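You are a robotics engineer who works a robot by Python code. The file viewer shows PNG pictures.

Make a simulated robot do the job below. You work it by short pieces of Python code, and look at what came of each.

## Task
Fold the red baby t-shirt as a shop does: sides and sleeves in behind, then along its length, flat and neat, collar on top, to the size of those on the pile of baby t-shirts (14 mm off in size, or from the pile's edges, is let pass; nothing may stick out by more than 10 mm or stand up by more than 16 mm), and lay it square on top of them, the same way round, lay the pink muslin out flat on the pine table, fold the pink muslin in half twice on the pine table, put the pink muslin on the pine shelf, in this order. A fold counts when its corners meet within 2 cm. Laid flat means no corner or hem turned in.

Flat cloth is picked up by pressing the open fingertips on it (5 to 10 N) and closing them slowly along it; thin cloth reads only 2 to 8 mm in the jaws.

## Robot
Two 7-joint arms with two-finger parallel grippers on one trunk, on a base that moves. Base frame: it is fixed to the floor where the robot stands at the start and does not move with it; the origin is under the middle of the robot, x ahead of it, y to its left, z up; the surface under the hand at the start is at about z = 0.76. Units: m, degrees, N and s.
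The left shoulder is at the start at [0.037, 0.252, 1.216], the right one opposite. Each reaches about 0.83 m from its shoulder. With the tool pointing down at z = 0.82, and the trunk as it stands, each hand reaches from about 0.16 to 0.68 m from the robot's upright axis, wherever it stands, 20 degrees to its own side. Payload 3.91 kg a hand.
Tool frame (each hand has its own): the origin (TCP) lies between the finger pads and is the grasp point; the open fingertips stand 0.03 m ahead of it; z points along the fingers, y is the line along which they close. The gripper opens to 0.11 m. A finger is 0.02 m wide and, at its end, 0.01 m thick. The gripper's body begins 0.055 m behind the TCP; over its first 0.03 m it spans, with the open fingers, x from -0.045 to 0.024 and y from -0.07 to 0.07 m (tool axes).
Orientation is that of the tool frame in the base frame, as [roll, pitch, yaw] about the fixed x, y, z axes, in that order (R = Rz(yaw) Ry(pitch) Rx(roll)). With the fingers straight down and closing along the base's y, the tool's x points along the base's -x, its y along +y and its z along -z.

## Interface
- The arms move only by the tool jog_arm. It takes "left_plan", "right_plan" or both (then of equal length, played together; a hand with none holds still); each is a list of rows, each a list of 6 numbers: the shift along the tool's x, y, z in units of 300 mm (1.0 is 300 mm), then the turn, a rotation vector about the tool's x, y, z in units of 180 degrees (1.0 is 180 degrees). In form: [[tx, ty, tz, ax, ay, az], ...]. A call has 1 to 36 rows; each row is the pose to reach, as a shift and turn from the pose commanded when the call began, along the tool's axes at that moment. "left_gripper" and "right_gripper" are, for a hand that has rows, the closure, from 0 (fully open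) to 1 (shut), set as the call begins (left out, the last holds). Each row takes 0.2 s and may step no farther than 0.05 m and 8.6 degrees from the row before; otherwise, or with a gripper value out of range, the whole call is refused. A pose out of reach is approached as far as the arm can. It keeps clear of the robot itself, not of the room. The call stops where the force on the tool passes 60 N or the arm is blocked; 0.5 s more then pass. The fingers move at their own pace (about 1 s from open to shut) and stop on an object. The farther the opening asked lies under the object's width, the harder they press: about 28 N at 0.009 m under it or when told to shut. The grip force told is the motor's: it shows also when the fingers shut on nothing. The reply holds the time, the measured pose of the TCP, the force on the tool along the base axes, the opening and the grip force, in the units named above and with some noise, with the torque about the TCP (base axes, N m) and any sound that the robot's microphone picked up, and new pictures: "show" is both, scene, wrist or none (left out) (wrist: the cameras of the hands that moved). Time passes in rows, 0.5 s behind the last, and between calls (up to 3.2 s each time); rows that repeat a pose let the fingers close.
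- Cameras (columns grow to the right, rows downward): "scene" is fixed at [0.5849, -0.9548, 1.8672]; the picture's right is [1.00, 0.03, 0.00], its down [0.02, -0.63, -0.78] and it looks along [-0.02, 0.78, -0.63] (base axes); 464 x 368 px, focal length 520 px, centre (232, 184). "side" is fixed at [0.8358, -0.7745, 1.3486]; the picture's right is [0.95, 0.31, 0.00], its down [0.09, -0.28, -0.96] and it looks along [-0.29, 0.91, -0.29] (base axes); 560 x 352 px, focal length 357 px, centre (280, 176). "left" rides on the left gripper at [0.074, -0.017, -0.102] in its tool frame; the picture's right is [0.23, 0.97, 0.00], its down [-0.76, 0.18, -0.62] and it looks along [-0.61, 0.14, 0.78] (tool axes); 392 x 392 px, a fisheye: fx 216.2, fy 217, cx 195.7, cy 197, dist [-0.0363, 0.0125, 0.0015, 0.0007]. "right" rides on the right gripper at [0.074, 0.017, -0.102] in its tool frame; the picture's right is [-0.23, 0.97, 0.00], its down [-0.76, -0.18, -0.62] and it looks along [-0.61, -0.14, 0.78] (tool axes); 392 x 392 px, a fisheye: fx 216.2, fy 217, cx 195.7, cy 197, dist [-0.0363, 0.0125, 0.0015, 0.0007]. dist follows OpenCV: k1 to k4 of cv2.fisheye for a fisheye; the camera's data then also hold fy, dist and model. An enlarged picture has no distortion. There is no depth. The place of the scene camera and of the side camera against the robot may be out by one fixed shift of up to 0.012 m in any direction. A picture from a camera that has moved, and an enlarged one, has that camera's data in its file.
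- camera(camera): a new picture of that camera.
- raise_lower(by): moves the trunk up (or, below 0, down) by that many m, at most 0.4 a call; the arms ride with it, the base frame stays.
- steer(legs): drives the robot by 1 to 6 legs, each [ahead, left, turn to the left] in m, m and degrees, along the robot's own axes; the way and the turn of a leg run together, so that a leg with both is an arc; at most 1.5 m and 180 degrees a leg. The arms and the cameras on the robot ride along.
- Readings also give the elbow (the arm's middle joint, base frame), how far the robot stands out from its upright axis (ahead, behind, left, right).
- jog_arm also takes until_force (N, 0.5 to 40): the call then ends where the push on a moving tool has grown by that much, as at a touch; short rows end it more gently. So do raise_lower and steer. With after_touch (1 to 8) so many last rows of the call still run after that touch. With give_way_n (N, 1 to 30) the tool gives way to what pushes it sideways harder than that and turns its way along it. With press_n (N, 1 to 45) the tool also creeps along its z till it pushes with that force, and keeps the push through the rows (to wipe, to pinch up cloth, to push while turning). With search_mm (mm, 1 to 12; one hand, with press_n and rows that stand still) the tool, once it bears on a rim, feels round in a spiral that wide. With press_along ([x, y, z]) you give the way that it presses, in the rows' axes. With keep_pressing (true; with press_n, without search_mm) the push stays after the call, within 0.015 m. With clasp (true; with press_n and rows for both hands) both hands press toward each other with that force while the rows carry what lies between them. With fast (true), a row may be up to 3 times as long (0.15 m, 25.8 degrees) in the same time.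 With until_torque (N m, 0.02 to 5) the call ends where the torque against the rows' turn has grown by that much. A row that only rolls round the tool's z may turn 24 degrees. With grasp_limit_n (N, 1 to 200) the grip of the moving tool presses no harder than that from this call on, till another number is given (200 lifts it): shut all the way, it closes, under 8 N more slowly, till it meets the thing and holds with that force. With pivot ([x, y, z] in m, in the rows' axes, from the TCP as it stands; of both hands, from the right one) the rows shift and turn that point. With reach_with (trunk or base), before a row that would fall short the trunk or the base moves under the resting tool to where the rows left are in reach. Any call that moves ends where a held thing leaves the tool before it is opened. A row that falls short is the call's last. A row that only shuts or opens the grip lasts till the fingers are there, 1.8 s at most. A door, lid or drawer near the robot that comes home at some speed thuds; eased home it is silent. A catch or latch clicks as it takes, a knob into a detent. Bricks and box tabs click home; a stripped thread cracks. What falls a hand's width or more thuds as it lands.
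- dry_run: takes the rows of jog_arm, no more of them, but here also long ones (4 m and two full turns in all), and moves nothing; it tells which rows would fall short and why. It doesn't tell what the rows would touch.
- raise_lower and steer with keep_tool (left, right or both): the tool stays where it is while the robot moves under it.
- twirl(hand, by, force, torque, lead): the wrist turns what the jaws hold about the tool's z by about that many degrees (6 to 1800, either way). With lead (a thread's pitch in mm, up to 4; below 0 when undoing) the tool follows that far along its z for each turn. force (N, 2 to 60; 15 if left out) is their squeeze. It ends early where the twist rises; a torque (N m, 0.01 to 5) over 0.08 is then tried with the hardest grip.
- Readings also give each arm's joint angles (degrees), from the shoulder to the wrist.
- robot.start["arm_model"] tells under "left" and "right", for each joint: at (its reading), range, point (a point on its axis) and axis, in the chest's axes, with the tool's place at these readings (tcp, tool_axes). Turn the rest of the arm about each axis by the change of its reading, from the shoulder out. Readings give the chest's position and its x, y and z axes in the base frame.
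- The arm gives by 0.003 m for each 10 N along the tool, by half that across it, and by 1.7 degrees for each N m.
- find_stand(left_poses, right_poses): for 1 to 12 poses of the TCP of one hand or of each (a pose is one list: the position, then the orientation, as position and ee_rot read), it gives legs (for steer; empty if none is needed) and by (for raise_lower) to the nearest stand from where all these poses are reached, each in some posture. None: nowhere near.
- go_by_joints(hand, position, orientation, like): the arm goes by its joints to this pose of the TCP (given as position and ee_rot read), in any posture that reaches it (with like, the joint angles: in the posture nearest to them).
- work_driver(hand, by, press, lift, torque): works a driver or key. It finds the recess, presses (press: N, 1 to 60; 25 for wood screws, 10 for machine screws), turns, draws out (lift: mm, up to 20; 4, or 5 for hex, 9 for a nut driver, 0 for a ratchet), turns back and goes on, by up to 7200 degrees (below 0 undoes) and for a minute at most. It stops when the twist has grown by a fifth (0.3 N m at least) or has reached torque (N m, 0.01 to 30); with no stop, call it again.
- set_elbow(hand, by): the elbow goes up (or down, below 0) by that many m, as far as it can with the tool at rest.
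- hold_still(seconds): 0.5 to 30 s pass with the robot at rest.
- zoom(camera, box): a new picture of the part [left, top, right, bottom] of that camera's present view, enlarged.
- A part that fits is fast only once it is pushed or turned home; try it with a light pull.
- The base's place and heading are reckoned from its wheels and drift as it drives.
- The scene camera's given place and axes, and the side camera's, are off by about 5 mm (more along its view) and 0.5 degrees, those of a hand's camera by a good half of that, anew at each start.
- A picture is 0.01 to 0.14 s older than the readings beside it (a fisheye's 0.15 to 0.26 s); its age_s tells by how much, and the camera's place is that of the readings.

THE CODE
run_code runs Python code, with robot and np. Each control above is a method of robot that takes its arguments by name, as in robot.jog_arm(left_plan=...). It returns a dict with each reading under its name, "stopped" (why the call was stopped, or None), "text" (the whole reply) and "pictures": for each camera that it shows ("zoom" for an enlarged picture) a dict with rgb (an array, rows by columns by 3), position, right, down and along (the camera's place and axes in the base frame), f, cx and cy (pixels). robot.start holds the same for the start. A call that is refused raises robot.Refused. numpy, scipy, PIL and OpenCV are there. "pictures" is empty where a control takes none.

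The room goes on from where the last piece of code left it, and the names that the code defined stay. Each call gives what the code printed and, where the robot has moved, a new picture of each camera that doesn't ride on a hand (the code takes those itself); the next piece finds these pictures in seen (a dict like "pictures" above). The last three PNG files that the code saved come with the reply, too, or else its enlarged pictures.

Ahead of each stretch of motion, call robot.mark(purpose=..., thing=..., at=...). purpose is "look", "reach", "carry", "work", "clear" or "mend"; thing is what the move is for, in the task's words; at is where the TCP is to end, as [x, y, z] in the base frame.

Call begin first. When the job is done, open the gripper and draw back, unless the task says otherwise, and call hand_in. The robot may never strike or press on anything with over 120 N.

Request:
begin()

```text
The code runs in /workdir/runs/start0.
clock: 0.0
left_position: [0.2354, 0.1849, 1.2811]
left_ee_rot: [-179.5, 0.0, 179.8]
left_contact_force: [0.0, 0.0, 0.0]
left_moment: [0.0, 0.0, 0.0]
left_gripper_width: 0.1099
left_grip_force: 0.0
left_joint angles: [153.3, 48.9, -83.4, 129.1, -39.4, 100.0, -93.1]
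left_elbow: [0.2011, 0.4831, 1.3919]
right_position: [0.2929, -0.0527, 1.2809]
right_ee_rot: [179.7, 0.0, 179.8]
right_contact_force: [0.0, 0.0, 0.0]
right_moment: [0.0, 0.0, 0.0]
right_gripper_width: 0.1099
right_grip_force: 0.0
right_joint angles: [145.5, 23.5, -82.8, 111.0, -48.8, 96.4, -87.4]
right_elbow: [0.2828, -0.3571, 1.416]
trunk travel left (down, up): [-0.47, 0.044]
robot x, y, heading: [-0.0005, 0.0032, 0.3]
stands out: [0.36, 0.28, 0.55, 0.42]
chest position: [0.0177, 0.0, 1.2215]
chest axes: [[0.9558, 0.0, -0.2942], [0.0, 1.0, 0.0], [0.2942, 0.0, 0.9558]]
at 0 s; pictures: scene, side
```

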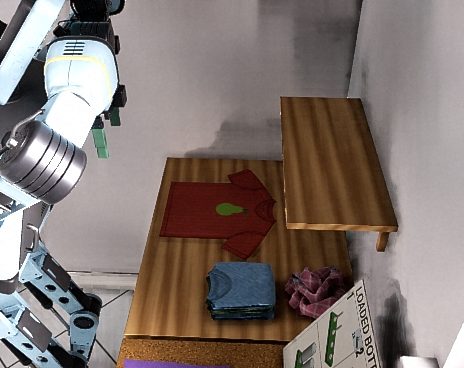

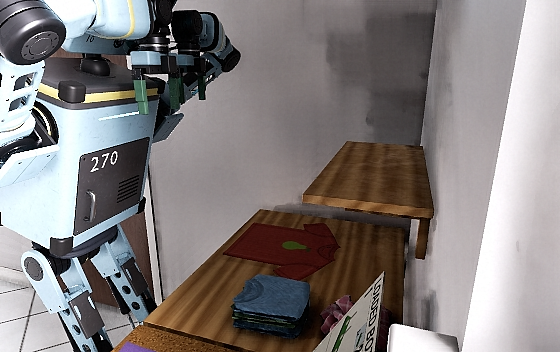

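```python
import pickle, json
from PIL import Image
print(robot.start.keys())
for k,v in robot.start.items():
    if k not in ('pictures','text'): print(k, v)
for k,v in robot.start['pictures'].items():
    print(k,{a:b for a,b in v.items() if a!='rgb'})
def save(p,name,s=1):
    im=Image.fromarray(np.asarray(p['rgb']).astype('uint8'))
    if s!=1: im=im.resize((int(im.width*s),int(im.height*s)),Image.LANCZOS)
    im.save(name)
z1=robot.zoom(camera='scene',box=[140,150,300,280])
z2=robot.zoom(camera='scene',box=[190,240,360,340])
z3=robot.zoom(camera='side',box=[200,200,380,345])
for z in (z1,z2,z3):
    print(z['text']); print({a:(b if a!='rgb' else b.shape) for a,b in z['pictures']['zoom'].items()})
```

```text
dict_keys(['stopped', 'text', 'clock', 'left_position', 'left_ee_rot', 'left_contact_force', 'left_moment', 'left_gripper_width', 'left_grip_force', 'left_joint angles', 'left_elbow', 'right_position', 'right_ee_rot', 'right_contact_force', 'right_moment', 'right_gripper_width', 'right_grip_force', 'right_joint angles', 'right_elbow', 'trunk travel left (down, up)', 'robot x, y, heading', 'stands out', 'chest position', 'chest axes', 'pictures', 'arm_model'])
stopped None
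clock 0.0
left_position [0.2354, 0.1849, 1.2811]
left_ee_rot [-179.5, 0.0, 179.8]
left_contact_force [0.0, 0.0, 0.0]
left_moment [0.0, 0.0, 0.0]
left_gripper_width 0.1099
left_grip_force 0.0
left_joint angles [153.3, 48.9, -83.4, 129.1, -39.4, 100.0, -93.1]
left_elbow [0.2011, 0.4831, 1.3919]
right_position [0.2929, -0.0527, 1.2809]
right_ee_rot [179.7, 0.0, 179.8]
right_contact_force [0.0, 0.0, 0.0]
right_moment [0.0, 0.0, 0.0]
right_gripper_width 0.1099
right_grip_force 0.0
right_joint angles [145.5, 23.5, -82.8, 111.0, -48.8, 96.4, -87.4]
right_elbow [0.2828, -0.3571, 1.416]
trunk travel left (down, up) [-0.47, 0.044]
robot x, y, heading [-0.0005, 0.0032, 0.3]
stands out [0.36, 0.28, 0.55, 0.42]
chest position [0.0177, 0.0, 1.2215]
chest axes [[0.9558, 0.0, -0.2942], [0.0, 1.0, 0.0], [0.2942, 0.0, 0.9558]]
arm_model {'left': {'at': [153.34, 48.88, -83.35, 129.1, -39.37, 99.99, -93.13], 'range': [[-66.0, 170.0], [-23.0, 147.0], [-147.0, 147.0], [2.0, 144.0], [-164.0, 164.0], [-115.0, 115.0], [-172.0, 172.0]], 'point': [[0.02, 0.182, 0.0], [0.02, 0.252, 0.0], [0.0495, 0.3272, 0.0587], [0.1252, 0.4831, 0.2172], [0.1359, 0.3918, 0.2631], [0.1346, 0.1866, 0.3025], [0.1508, 0.1861, 0.2499]], 'axis': [[0.0, -1.0, 0.0], [-0.8937, 0.0, 0.4487], [-0.2951, -0.7533, -0.5877], [0.9268, -0.0761, -0.3677], [0.0059, 0.982, -0.1886], [0.9547, 0.0506, 0.2934], [-0.2942, 0.0086, 0.9557]], 'slides': [False, False, False, False, False, False, False], 'tcp': [0.1905, 0.185, 0.1209], 'tool_axes': [[-0.9557, 0.0039, -0.2942], [0.0063, 1.0, -0.007], [0.2942, -0.0086, -0.9557]]}, 'right': {'at': [145.5, 23.48, -82.78, 111.02, -48.8, 96.36, -87.37], 'range': [[-66.0, 170.0], [-23.0, 147.0], [-147.0, 147.0], [2.0, 144.0], [-164.0, 164.0], [-115.0, 115.0], [-172.0, 172.0]], 'point': [[0.02, -0.182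, 0.0], [0.02, -0.252, 0.0], [0.0719, -0.2918, 0.0755], [0.1965, -0.3573, 0.2635], [0.2051, -0.2611, 0.2987], [0.1896, -0.0538, 0.3194], [0.2059, -0.0535, 0.2669]], 'axis': [[0.0, -1.0, 0.0], [0.8241, 0.0, -0.5664], [0.5195, -0.3984, 0.7559], [-0.8459, -0.1152, 0.5207], [-0.074, 0.9923, 0.0994], [-0.9546, -0.0416, -0.295], [0.295, 0.0061, -0.9555]], 'slides': [False, False, False, False, False, False, False], 'tcp': [0.2457, -0.0527, 0.1379], 'tool_axes': [[-0.9555, 0.0043, -0.2949], [0.0023, 1.0, 0.0071], [0.295, 0.0061, -0.9555]]}}
scene {'position': array([ 0.5849, -0.9548,  1.8672]), 'right': array([0.9995, 0.0306, 0.    ]), 'down': array([ 0.0192, -0.6284, -0.7777]), 'along': array([-0.0238,  0.7773, -0.6287]), 'f': 519.8, 'cx': 232.0, 'cy': 184.0, 'age_s': 0.067}
right {'position': array([ 0.221 , -0.0356,  1.3831]), 'right': array([0.2317, 0.9727, 0.0059]), 'down': array([ 0.7596, -0.1848,  0.6236]), 'along': array([ 0.6077, -0.1401, -0.7817]), 'f': 216.2, 'cx': 195.7, 'cy': 197.0, 'fy': 217.0, 'dist': array([-0.0363,  0.0125,  0.0015,  0.0007]), 'model': 'fisheye', 'age_s': 0.254}
left {'position': array([0.162 , 0.1693, 1.384 ]), 'right': array([-0.223 ,  0.9748, -0.0089]), 'down': array([0.7617, 0.1799, 0.6224]), 'along': array([ 0.6084,  0.132 , -0.7826]), 'f': 216.2, 'cx': 195.7, 'cy': 197.0, 'fy': 217.0, 'dist': array([-0.0363,  0.0125,  0.0015,  0.0007]), 'model': 'fisheye', 'age_s': 0.216}
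side {'position': array([ 0.8358, -0.7745,  1.3486]), 'right': array([0.9512, 0.3087, 0.    ]), 'down': array([ 0.091 , -0.2805, -0.9555]), 'along': array([-0.295 ,  0.9088, -0.2949]), 'f': 356.7, 'cx': 280.0, 'cy': 176.0, 'age_s': 0.076}
2.83 times; it has an f, cx and cy of its own
{'position': array([ 0.5849, -0.9548,  1.8672]), 'right': array([0.9995, 0.0306, 0.    ]), 'down': array([ 0.0192, -0.6284, -0.7777]), 'along': array([-0.0238,  0.7773, -0.6287]), 'f': 1471.5, 'cx': 266.0, 'cy': 96.2, 'age_s': 0.067, 'rgb': (368, 464, 3)}
2.73 times; it has an f, cx and cy of its own
{'position': array([ 0.5849, -0.9548,  1.8672]), 'right': array([0.9995, 0.0306, 0.    ]), 'down': array([ 0.0192, -0.6284, -0.7777]), 'along': array([-0.0238,  0.7773, -0.6287]), 'f': 1418.8, 'cx': 114.6, 'cy': -105.3, 'age_s': 0.067, 'rgb': (368, 464, 3)}
2.43 times; it has an f, cx and cy of its own
{'position': array([ 0.8358, -0.7745,  1.3486]), 'right': array([0.9512, 0.3087, 0.    ]), 'down': array([ 0.091 , -0.2805, -0.9555]), 'along': array([-0.295 ,  0.9088, -0.2949]), 'f': 865.8, 'cx': 255.7, 'cy': -58.3, 'age_s': 0.076, 'rgb': (352, 560, 3)}
at 0 s; pictures: 002_zoom.png, 003_zoom.png, 004_zoom.png
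```

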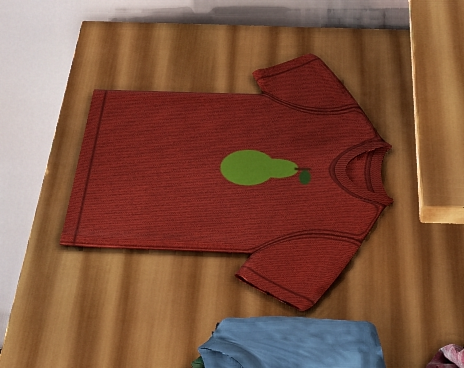

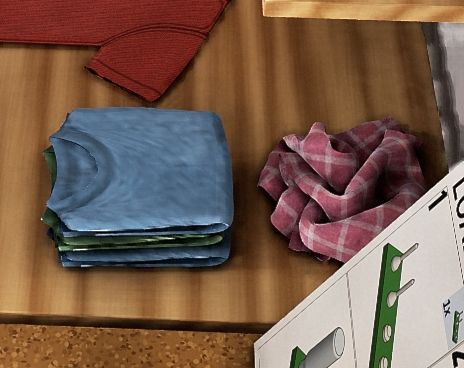

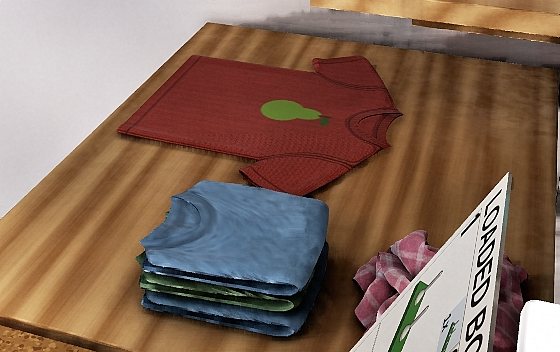

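```python
import cv2
from scipy.spatial.transform import Rotation as Rot
def ray(p,u,v):
    if p.get('model')=='fisheye':
        K=np.array([[p['f'],0,p['cx']],[0,p['fy'],p['cy']],[0,0,1.]])
        q=cv2.fisheye.undistortPoints(np.array([[[u,v]]],float),K,np.array(p['dist'],float))[0,0]
        x,y=q
    else:
        x=(u-p['cx'])/p['f']; y=(v-p['cy'])/p.get('fy',p['f'])
    d=x*np.array(p['right'])+y*np.array(p['down'])+np.array(p['along'])
    return np.array(p['position'],float),d/np.linalg.norm(d)
def onz(p,u,v,z):
    o,d=ray(p,u,v); return o+d*(z-o[2])/d[2]
def proj(p,P):
    P=np.asarray(P,float); q=P-np.array(p['position'])
    x=q@np.array(p['right']); y=q@np.array(p['down']); z=q@np.array(p['along'])
    if p.get('model')=='fisheye':
        r=np.hypot(x,y); th=np.arctan2(r,z); k=p['dist']
        td=th*(1+k[0]*th**2+k[1]*th**4+k[2]*th**6+k[3]*th**8)
        s=td/np.maximum(r,1e-9)
        return np.stack([p['f']*x*s+p['cx'],p['fy']*y*s+p['cy']],-1)
    return np.stack([p['f']*x/z+p['cx'],p.get('fy',p['f'])*y/z+p['cy']],-1)
def tri(*obs):
    A=np.zeros((3,3)); b=np.zeros(3); rs=[]
    for p,u,v in obs:
        o,d=ray(p,u,v); M=np.eye(3)-np.outer(d,d); A+=M; b+=M@o; rs.append((o,M))
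    X=np.linalg.solve(A,b)
    return X,[float(np.linalg.norm(M@(X-o))) for o,M in rs]
def ortho(p,z,xr,yr,res=0.001,grid=0.05,gain=1.0):
    # picture: right=+x, up=+y
    xs=np.arange(xr[0],xr[1],res); ys=np.arange(yr[1],yr[0],-res)
    X,Y=np.meshgrid(xs,ys); uv=proj(p,np.stack([X,Y,np.full_like(X,z)],-1)).astype('float32')
    im=cv2.remap(np.asarray(p['rgb']).astype('uint8'),uv[...,0],uv[...,1],cv2.INTER_CUBIC)
    if gain!=1: im=(255*(im/255.)**(1/gain)).astype('uint8')
    im=np.ascontiguousarray(im)
    if grid:
        ov=im.copy()
        for g in np.arange(np.ceil(xr[0]/grid-1e-9)*grid,xr[1],grid):
            c=int(round((g-xr[0])/res)); cv2.line(ov,(c,0),(c,im.shape[0]),(255,255,255),1); cv2.putText(im,'%.2f'%g,(c+2,12),0,0.4,(255,255,0),1);cv2.putText(ov,'%.2f'%g,(c+2,12),0,0.4,(255,255,0),1)
        for g in np.arange(np.ceil(yr[0]/grid-1e-9)*grid,yr[1],grid):
            c=int(round((yr[1]-g)/res)); cv2.line(ov,(0,c),(im.shape[1],c),(255,255,255),1); cv2.putText(im,'%.2f'%g,(2,c-2),0,0.4,(255,255,0),1);cv2.putText(ov,'%.2f'%g,(2,c-2),0,0.4,(255,255,0),1)
        im=cv2.addWeighted(im,0.75,ov,0.25,0)
    return im
def sv(im,name): Image.fromarray(im).save(name)
def zoom(cam,box): return robot.zoom(camera=cam,box=[float(b) for b in box])['pictures']['zoom']
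def cam(c): return robot.camera(camera=c)['pictures'][c]
pl=cam('left'); pr=cam('right')
sv(np.hstack([cv2.resize(pl['rgb'],None,fx=2,fy=2,interpolation=cv2.INTER_CUBIC),cv2.resize(pr['rgb'],None,fx=2,fy=2,interpolation=cv2.INTER_CUBIC)]),'a.png')
zc=zoom('scene',[225,175,300,235]); save(zc,'b.png',2)
zp=zoom('scene',[200,255,285,325]); save(zp,'c.png',2)
```

```text
at 0 s; pictures: a.png, b.png, c.png
```

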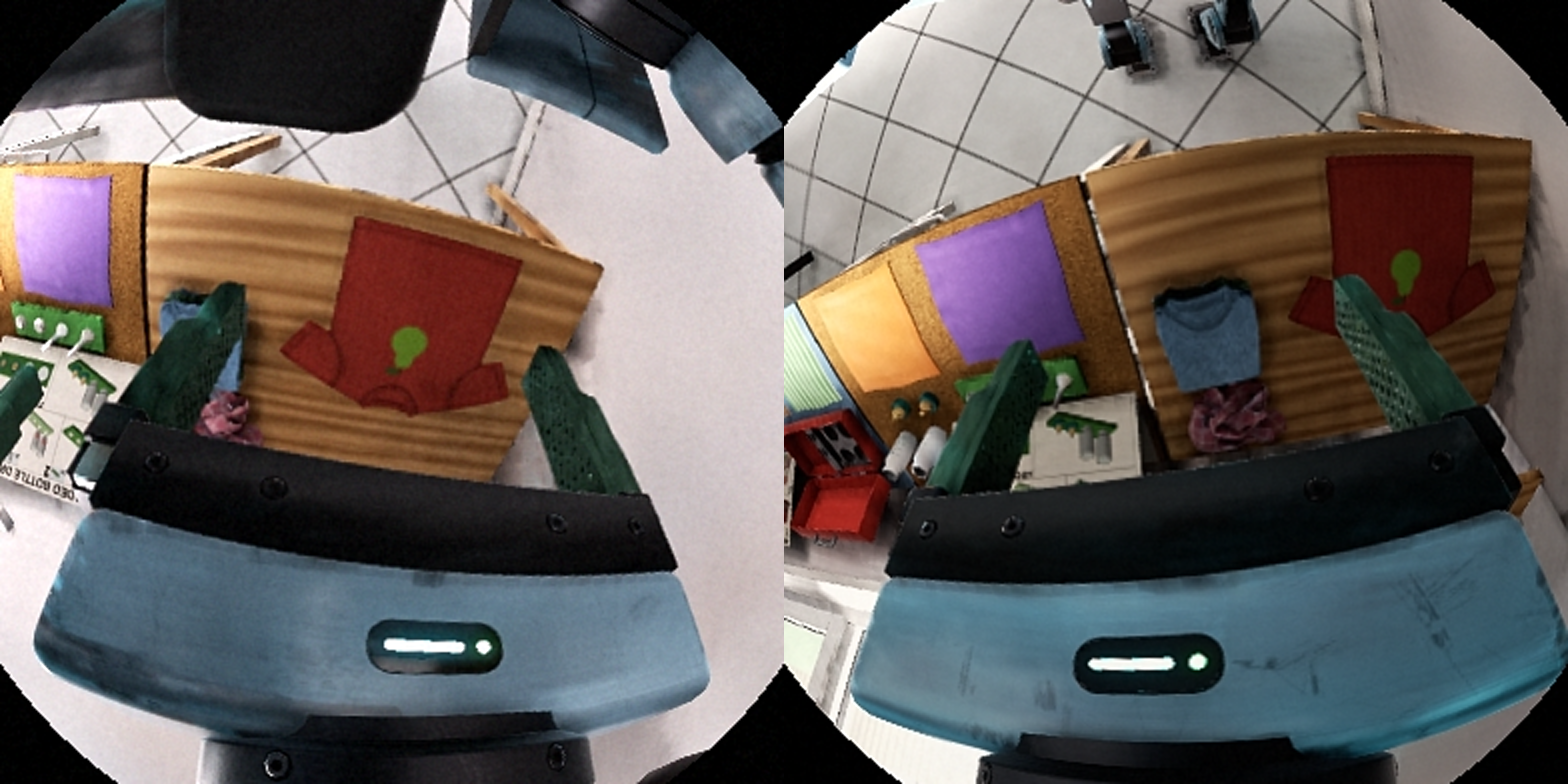

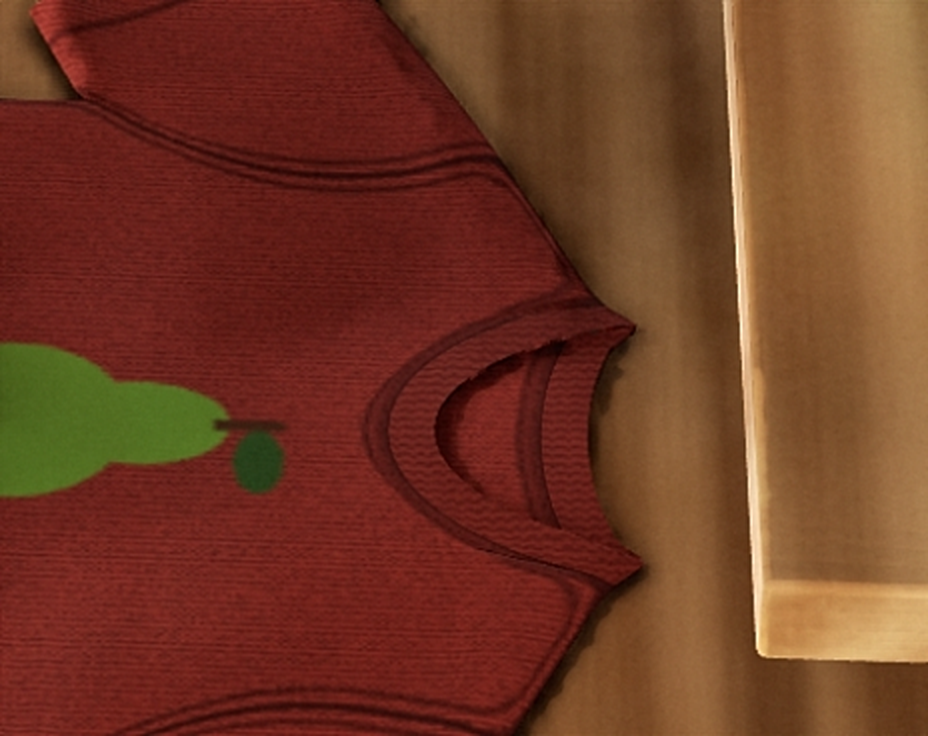

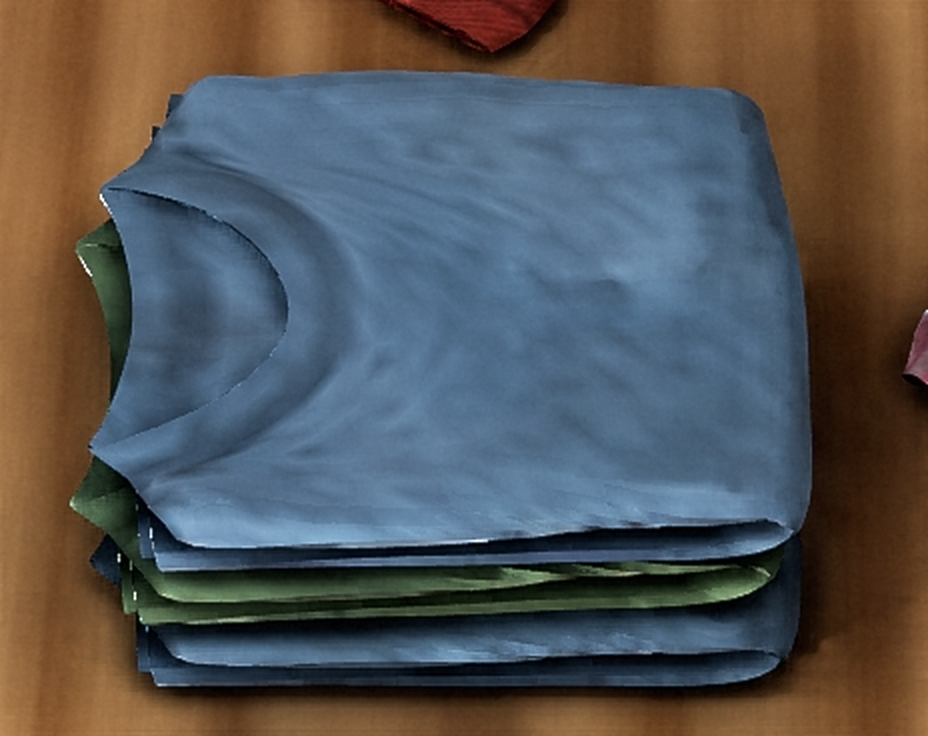

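```python
S1=z1['pictures']['zoom'];S2=z2['pictures']['zoom'];D1=z3['pictures']['zoom']
SC=robot.start['pictures']['scene'];SD=robot.start['pictures']['side']
pts={'hemL':((94,90),(192,55)),'hemR':((60,244),(117,131)),'colL':((392,148),(403,113)),'colR':((394,203),(390,146)),
'slvR_in':((235,275),(239,171)),'slvR_out':((306,311),(302,197)),'slvL_in':((251,71),(312,60)),'slvL_out':((312,53),(361,56)),'tabFL':((81,21),(207,22))}
for k,(a,b) in pts.items():
    X,e=tri((S1,*a),(D1,*b)); print(k,X.round(4),np.round(e,4),onz(S1,*a,0.762).round(3),onz(D1,*b,0.762).round(3))
print('shelf')
for k,(a,b) in {'NL':((286,223),(303,195)),'NR':((398,227),(433,208)),'FL':((280,97),(346,142)),'FR':((360,98),(422,146))}.items():
    print(k,tri((SC,*a),(SD,*b)))
print('pile')
for k,(a,b) in {'colR':((90,447),(139,241)),'colL':((102,190),(171,197))}.items():
    print(k,tri((zp,a[0]/2,a[1]/2),(D1,*b)))
ZT=zoom('scene',[115,145,365,345])
sv(ortho(ZT,0.76,(0.25,0.95),(-0.3,0.55),0.001,gain=1.3),'a.png')
sv(ortho(pr,0.76,(0.25,0.95),(-0.3,0.55),0.001,gain=1.3),'b.png')
sv(ortho(pl,0.76,(0.25,0.95),(-0.3,0.55),0.001,gain=1.3),'c.png')
```

```text
hemL [0.3346 0.4296 0.7527] [0.0008 0.0008] [0.336 0.417 0.762] [0.343 0.412 0.762]
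hemR [0.3308 0.1654 0.7538] [0.0016 0.0016] [0.332 0.155 0.762] [0.338 0.155 0.762]
colL [0.693  0.3313 0.7559] [0.0027 0.0027] [0.69  0.322 0.762] [0.696 0.323 0.762]
colR [0.691  0.2386 0.7553] [0.0017 0.0017] [0.689 0.23  0.762] [0.694 0.229 0.762]
slvR_in [0.52   0.127  0.7513] [0.0012 0.0012] [0.52  0.115 0.762] [0.526 0.112 0.762]
slvR_out [0.6023 0.0938 0.745 ] [0.0113 0.0113] [0.594 0.067 0.762] [0.615 0.083 0.762]
slvL_in [0.5237 0.4789 0.7486] [0.0017 0.0017] [0.523 0.46  0.762] [0.531 0.453 0.762]
slvL_out [0.5983 0.5125 0.7521] [0.0009 0.0009] [0.597 0.499 0.762] [0.603 0.492 0.762]
tabFL [0.2997 0.5836 0.7448] [0.0027 0.0027] [0.303 0.557 0.762] [0.316 0.549 0.762]
shelf
NL (array([ 0.67630115, -0.14363463,  1.10873181]), [0.0017459639669236205, 0.0017459639669235446])
NR (array([ 0.90795307, -0.15838196,  1.11709682]), [0.0014903832949851252, 0.0014903832949852629])
FL (array([0.68493495, 0.39346967, 1.10839543]), [0.0007315700604809149, 0.0007315700604807876])
FR (array([0.91820806, 0.39081836, 1.11093793]), [0.0017059696662875062, 0.0017059696662873618])
pile
colR (array([ 0.49481557, -0.10464173,  0.80453023]), [0.0003155866513775718, 0.00031558665137743677])
colL (array([ 0.49209121, -0.01840797,  0.80018194]), [0.0006269726360443892, 0.0006269726360443389])
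at 0 s; pictures: a.png, b.png, c.png
```

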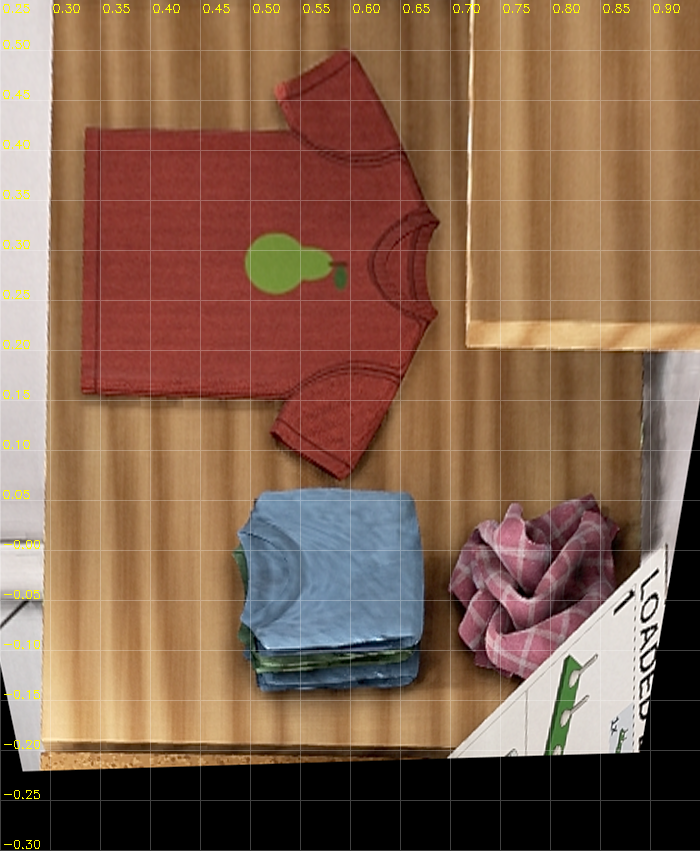

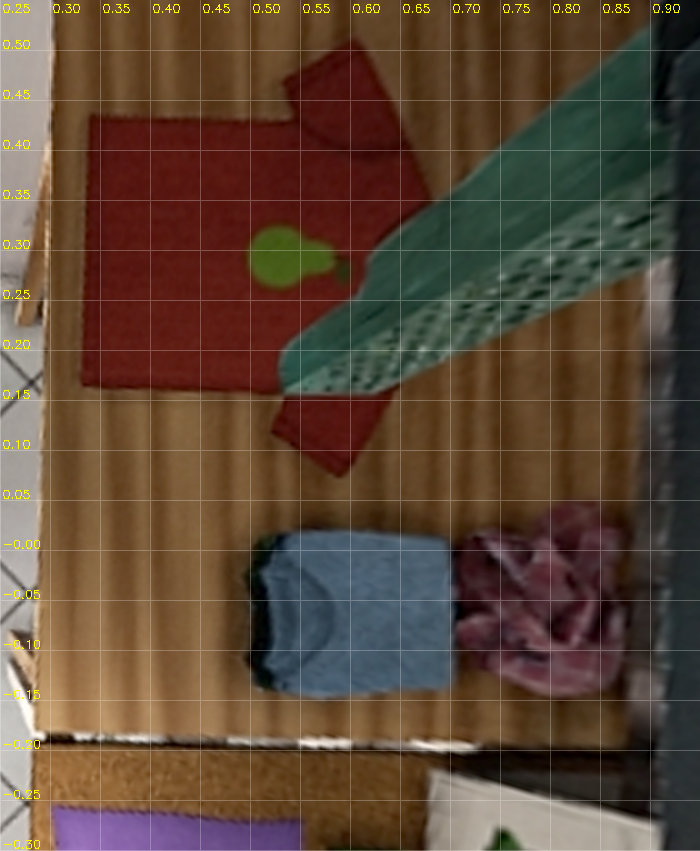

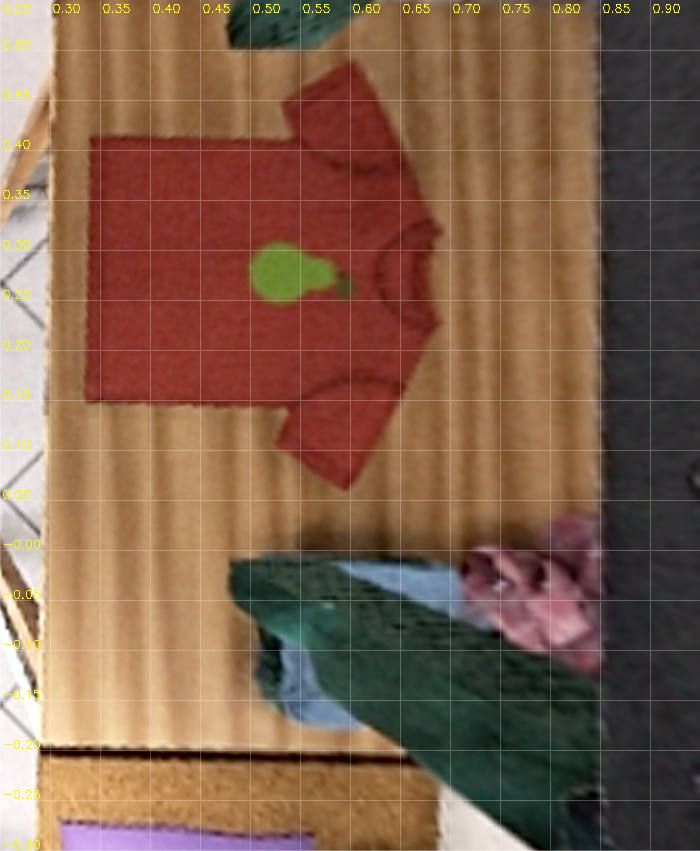

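```python
import time
a=zoom('scene',[0,200,200,368]); b=zoom('side',[0,150,260,352])
sv(np.hstack([cv2.resize(a['rgb'],(928,736),interpolation=cv2.INTER_CUBIC)]),'a.png')
save(b,'b.png',1.7)
o1=ortho(pr,0.0,(-0.5,0.8),(-0.7,0.9),0.002,0.1,gain=1.3);o2=ortho(pl,0.0,(-0.5,0.8),(-0.7,0.9),0.002,0.1,gain=1.3)
sv(np.hstack([o1,o2]),'c.png')
print(onz(SC,100,288,0),onz(SC,125,290,0))
```

```text
[-0.06688309  0.5779112   0.        ] [4.97789872e-02 5.69841818e-01 2.22044605e-16]
at 0 s; pictures: a.png, b.png, c.png
```

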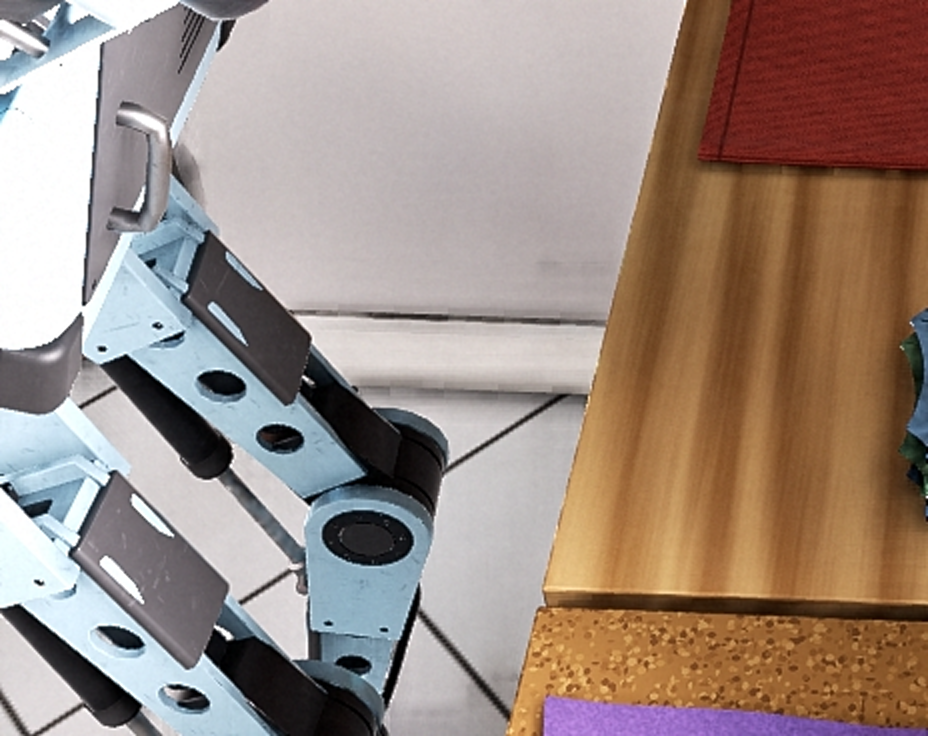

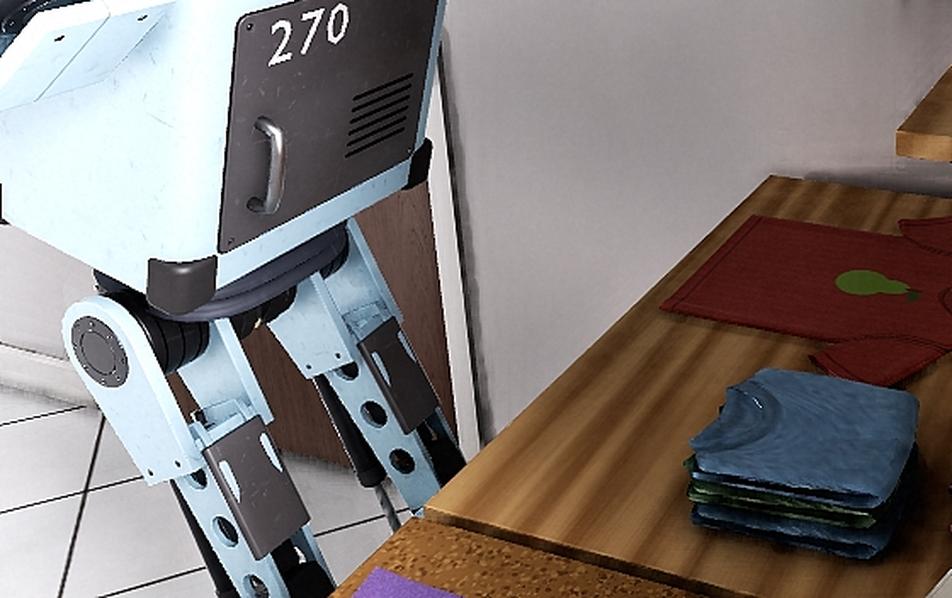

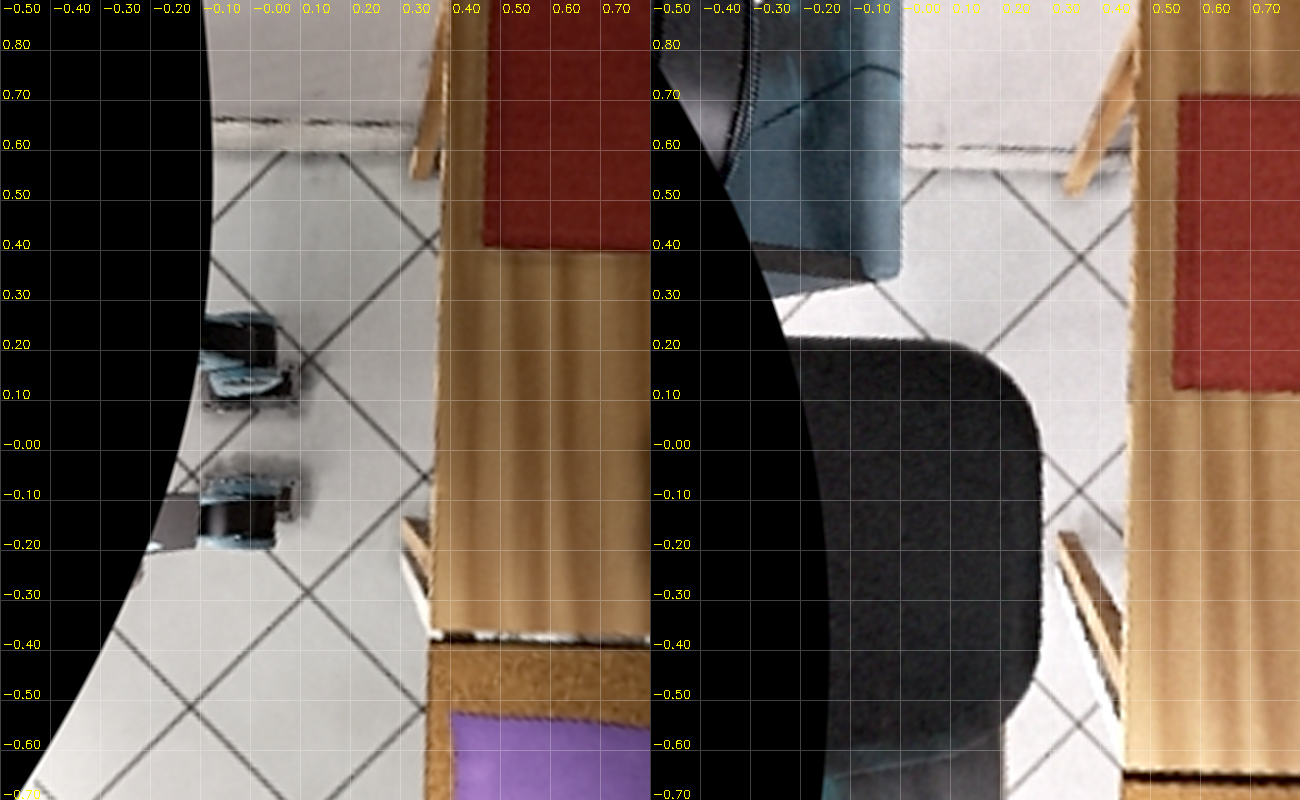

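```python
AM=robot.start['arm_model']
st=dict(robot.start)
def upd(r):
    for k,v in r.items():
        if k!='pictures': st[k]=v
    return r
def Rm(e): return Rot.from_euler('xyz',e,degrees=True).as_matrix()
def Eu(R): return Rot.from_matrix(R).as_euler('xyz',degrees=True)
def rz(a): return Rot.from_euler('z',a,degrees=True).as_matrix()
def rx(a): return Rot.from_euler('x',a,degrees=True).as_matrix()
def ry(a): return Rot.from_euler('y',a,degrees=True).as_matrix()
DOWN=np.diag([-1.,1,-1])
def pose(h): return np.array(st[h+'_position'],float),Rm(st[h+'_ee_rot'])
def chest(): return np.array(st['chest position'],float),np.array(st['chest axes'],float).T
def fk(h,q,ch=None):
    m=AM[h]; cp,cR=ch if ch is not None else chest()
    R=np.eye(3); t=np.zeros(3); pts=[]
    for i in range(7):
        p=np.array(m['point'][i]); a=np.array(m['axis'][i]); a=a/np.linalg.norm(a)
        pts.append(cp+cR@(R@p+t))
        Ri=Rot.from_rotvec(a*np.radians(q[i]-m['at'][i])).as_matrix()
        t=t+R@(p-Ri@p); R=R@Ri
    T=np.array(m['tool_axes']).T
    return cp+cR@(R@np.array(m['tcp'])+t), cR@R@T, np.array(pts)
for h in ('left','right'):
    p,R,pts=fk(h,st[h+'_joint angles']); print(p.round(4),Eu(R).round(1),pts.round(3))
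def rows(p0,R0,poses):
    out=[]
    for p,R in poses:
        out.append(list(R0.T@(np.array(p)-p0)/0.3)+list(Rot.from_matrix(R0.T@R).as_rotvec()/np.pi))
    return [[float(x) for x in r] for r in out]
r=robot.dry_run(left_plan=rows(*pose('left'),[((0.59,0.08,0.79),DOWN)]),right_plan=rows(*pose('right'),[((0.345,0.17,0.79),DOWN)]))
print(r)
r=robot.dry_run(right_plan=rows(*pose('right'),[((0.59,0.08,0.79),DOWN)]),left_plan=rows(*pose('left'),[((0.345,0.17,0.79),DOWN)]))
print(r)
E=[180,0,180]
print(robot.find_stand(left_poses=[[0.59,0.08,0.79]+E,[0.6,0.42,0.8]+E,[0.56,0.1,1.2]+E],right_poses=[[0.345,0.17,0.79]+E,[0.345,0.38,0.8]+E,[0.31,0.1,1.12]+E]))
print(robot.find_stand(right_poses=[[0.59,0.08,0.79]+E,[0.6,0.42,0.8]+E,[0.56,0.1,1.2]+E],left_poses=[[0.345,0.17,0.79]+E,[0.345,0.38,0.8]+E,[0.31,0.1,1.12]+E]))
```

```text
[0.2356 0.1852 1.2807] [-179.5   -0.   179.8] [[0.037 0.182 1.216]
 [0.037 0.252 1.216]
 [0.082 0.327 1.263]
 [0.201 0.483 1.392]
 [0.225 0.392 1.433]
 [0.236 0.187 1.471]
 [0.236 0.186 1.416]]
[ 0.2933 -0.0529  1.281 ] [179.7   0.  179.7] [[ 0.037 -0.182  1.216]
 [ 0.037 -0.252  1.216]
 [ 0.109 -0.292  1.273]
 [ 0.283 -0.357  1.416]
 [ 0.302 -0.261  1.447]
 [ 0.293 -0.054  1.471]
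 [ 0.293 -0.054  1.416]]
{'stopped': None, 'text': 'every row is in reach', 'every row is in reach': '', 'pictures': {}}
{'stopped': None, 'text': "left hand would fall short: row 1 (row 1: the arm would meet the robot's body; short by 0.435 m and 0.0 degrees; another posture of the arm reaches the last pose; with reach_with the robot looks for a place from which the rows are in reach)\nright hand would fall short: row 1 (row 1: the arm would meet the robot's body; short by 0.064 m and 0.0 degrees; the last pose is in reach with the trunk moved by -0.1 m; with reach_with the robot looks for a place from which the rows are in reach)", 'left hand would fall short': "row 1 (row 1: the arm would meet the robot's body; short by 0.435 m and 0.0 degrees; another posture of the arm reaches the last pose; with reach_with the robot looks for a place from which the rows are in reach)", 'right hand would fall short': "row 1 (row 1: the arm would meet the robot's body; short by 0.064 m and 0.0 degrees; the last pose is in reach with the trunk moved by -0.1 m; with reach_with the robot looks for a place from which the rows are in reach)", 'pictures': {}}
{'stopped': None, 'text': 'legs: None\nby: None', 'legs': None, 'by': None, 'pictures': {}}
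{'stopped': None, 'text': 'legs: None\nby: None', 'legs': None, 'by': None, 'pictures': {}}
at 0 s; pictures: scene, side
```

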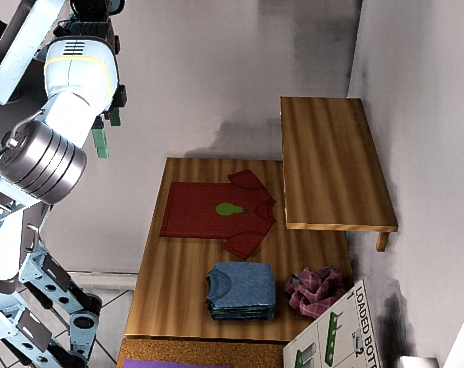

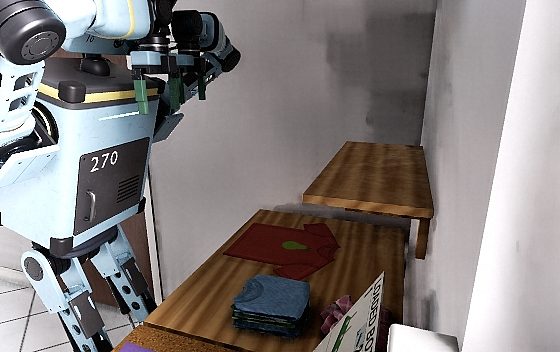

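```python
a=zoom('side',[115,40,215,125]); save(a,'a.png',1.8)
b=zoom('scene',[215,225,280,270]); save(b,'b.png',2)
c=zoom('side',[215,215,310,280]); save(c,'c.png',1.8)
```

```text
at 0 s; pictures: a.png, b.png, c.png
```

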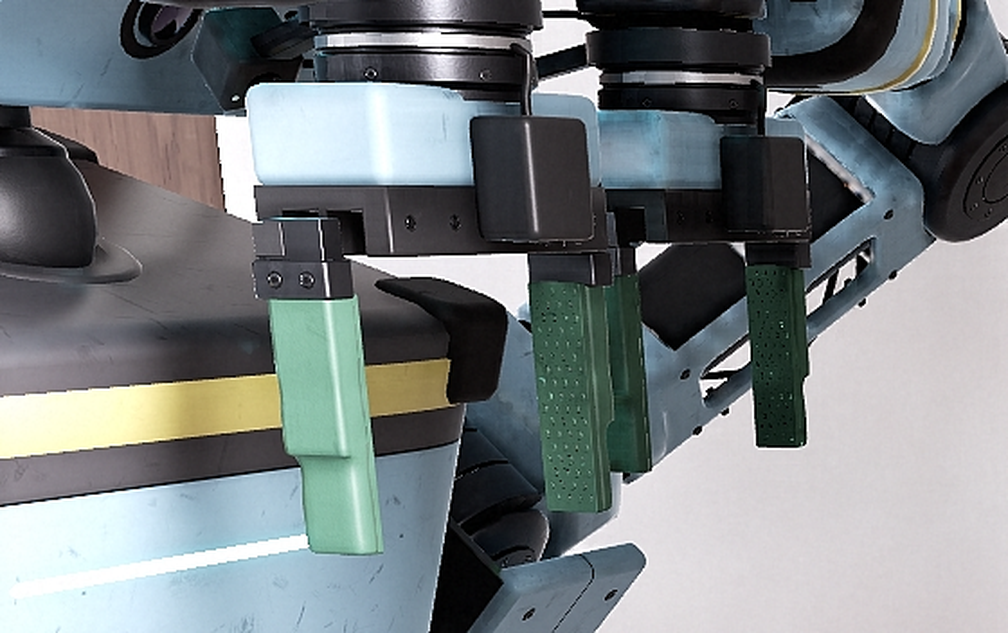

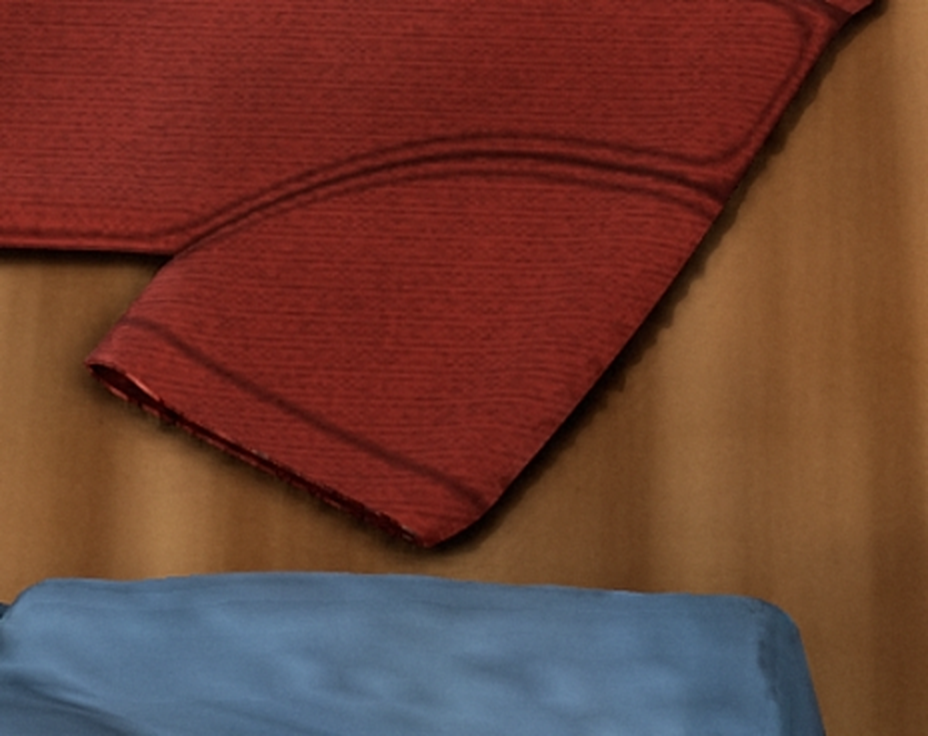

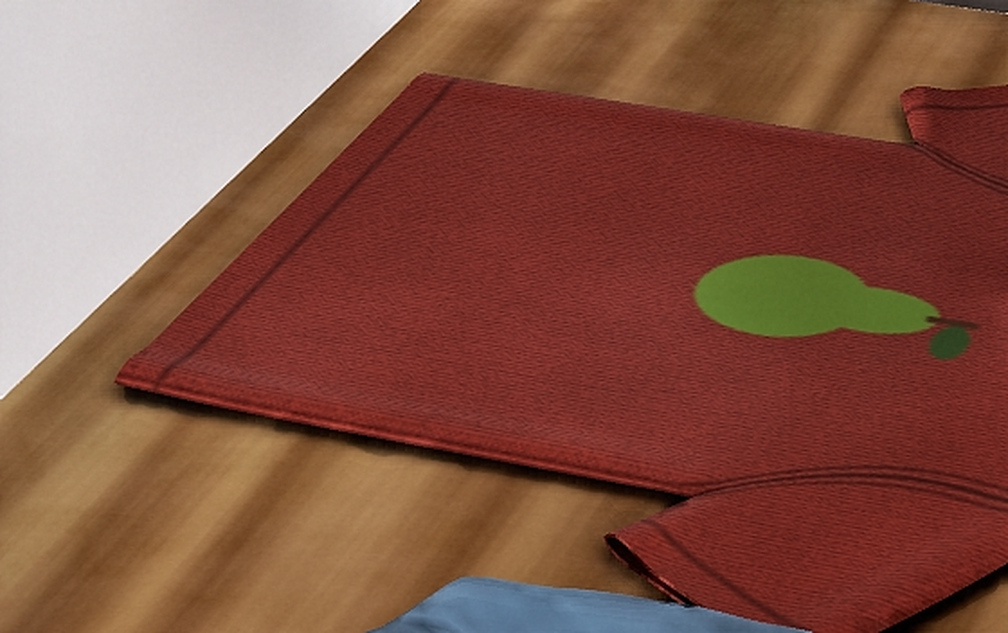

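```python
dp=zoom('side',[225,268,320,340])
A=ortho(zp,0.800,(0.46,0.70),(-0.17,0.05),0.0004,0.02,gain=1.2);B=ortho(dp,0.800,(0.46,0.70),(-0.17,0.05),0.0004,0.02,gain=1.2)
sv(np.hstack([A,B]),'a.png')
save(dp,'b.png',1.8)
ZS=zoom('scene',[150,160,290,270])
sv(ortho(ZS,0.753,(0.30,0.72),(0.05,0.53),0.0005,0.02,gain=1.3),'c.png')
```

```text
at 0 s; pictures: a.png, b.png, c.png
```

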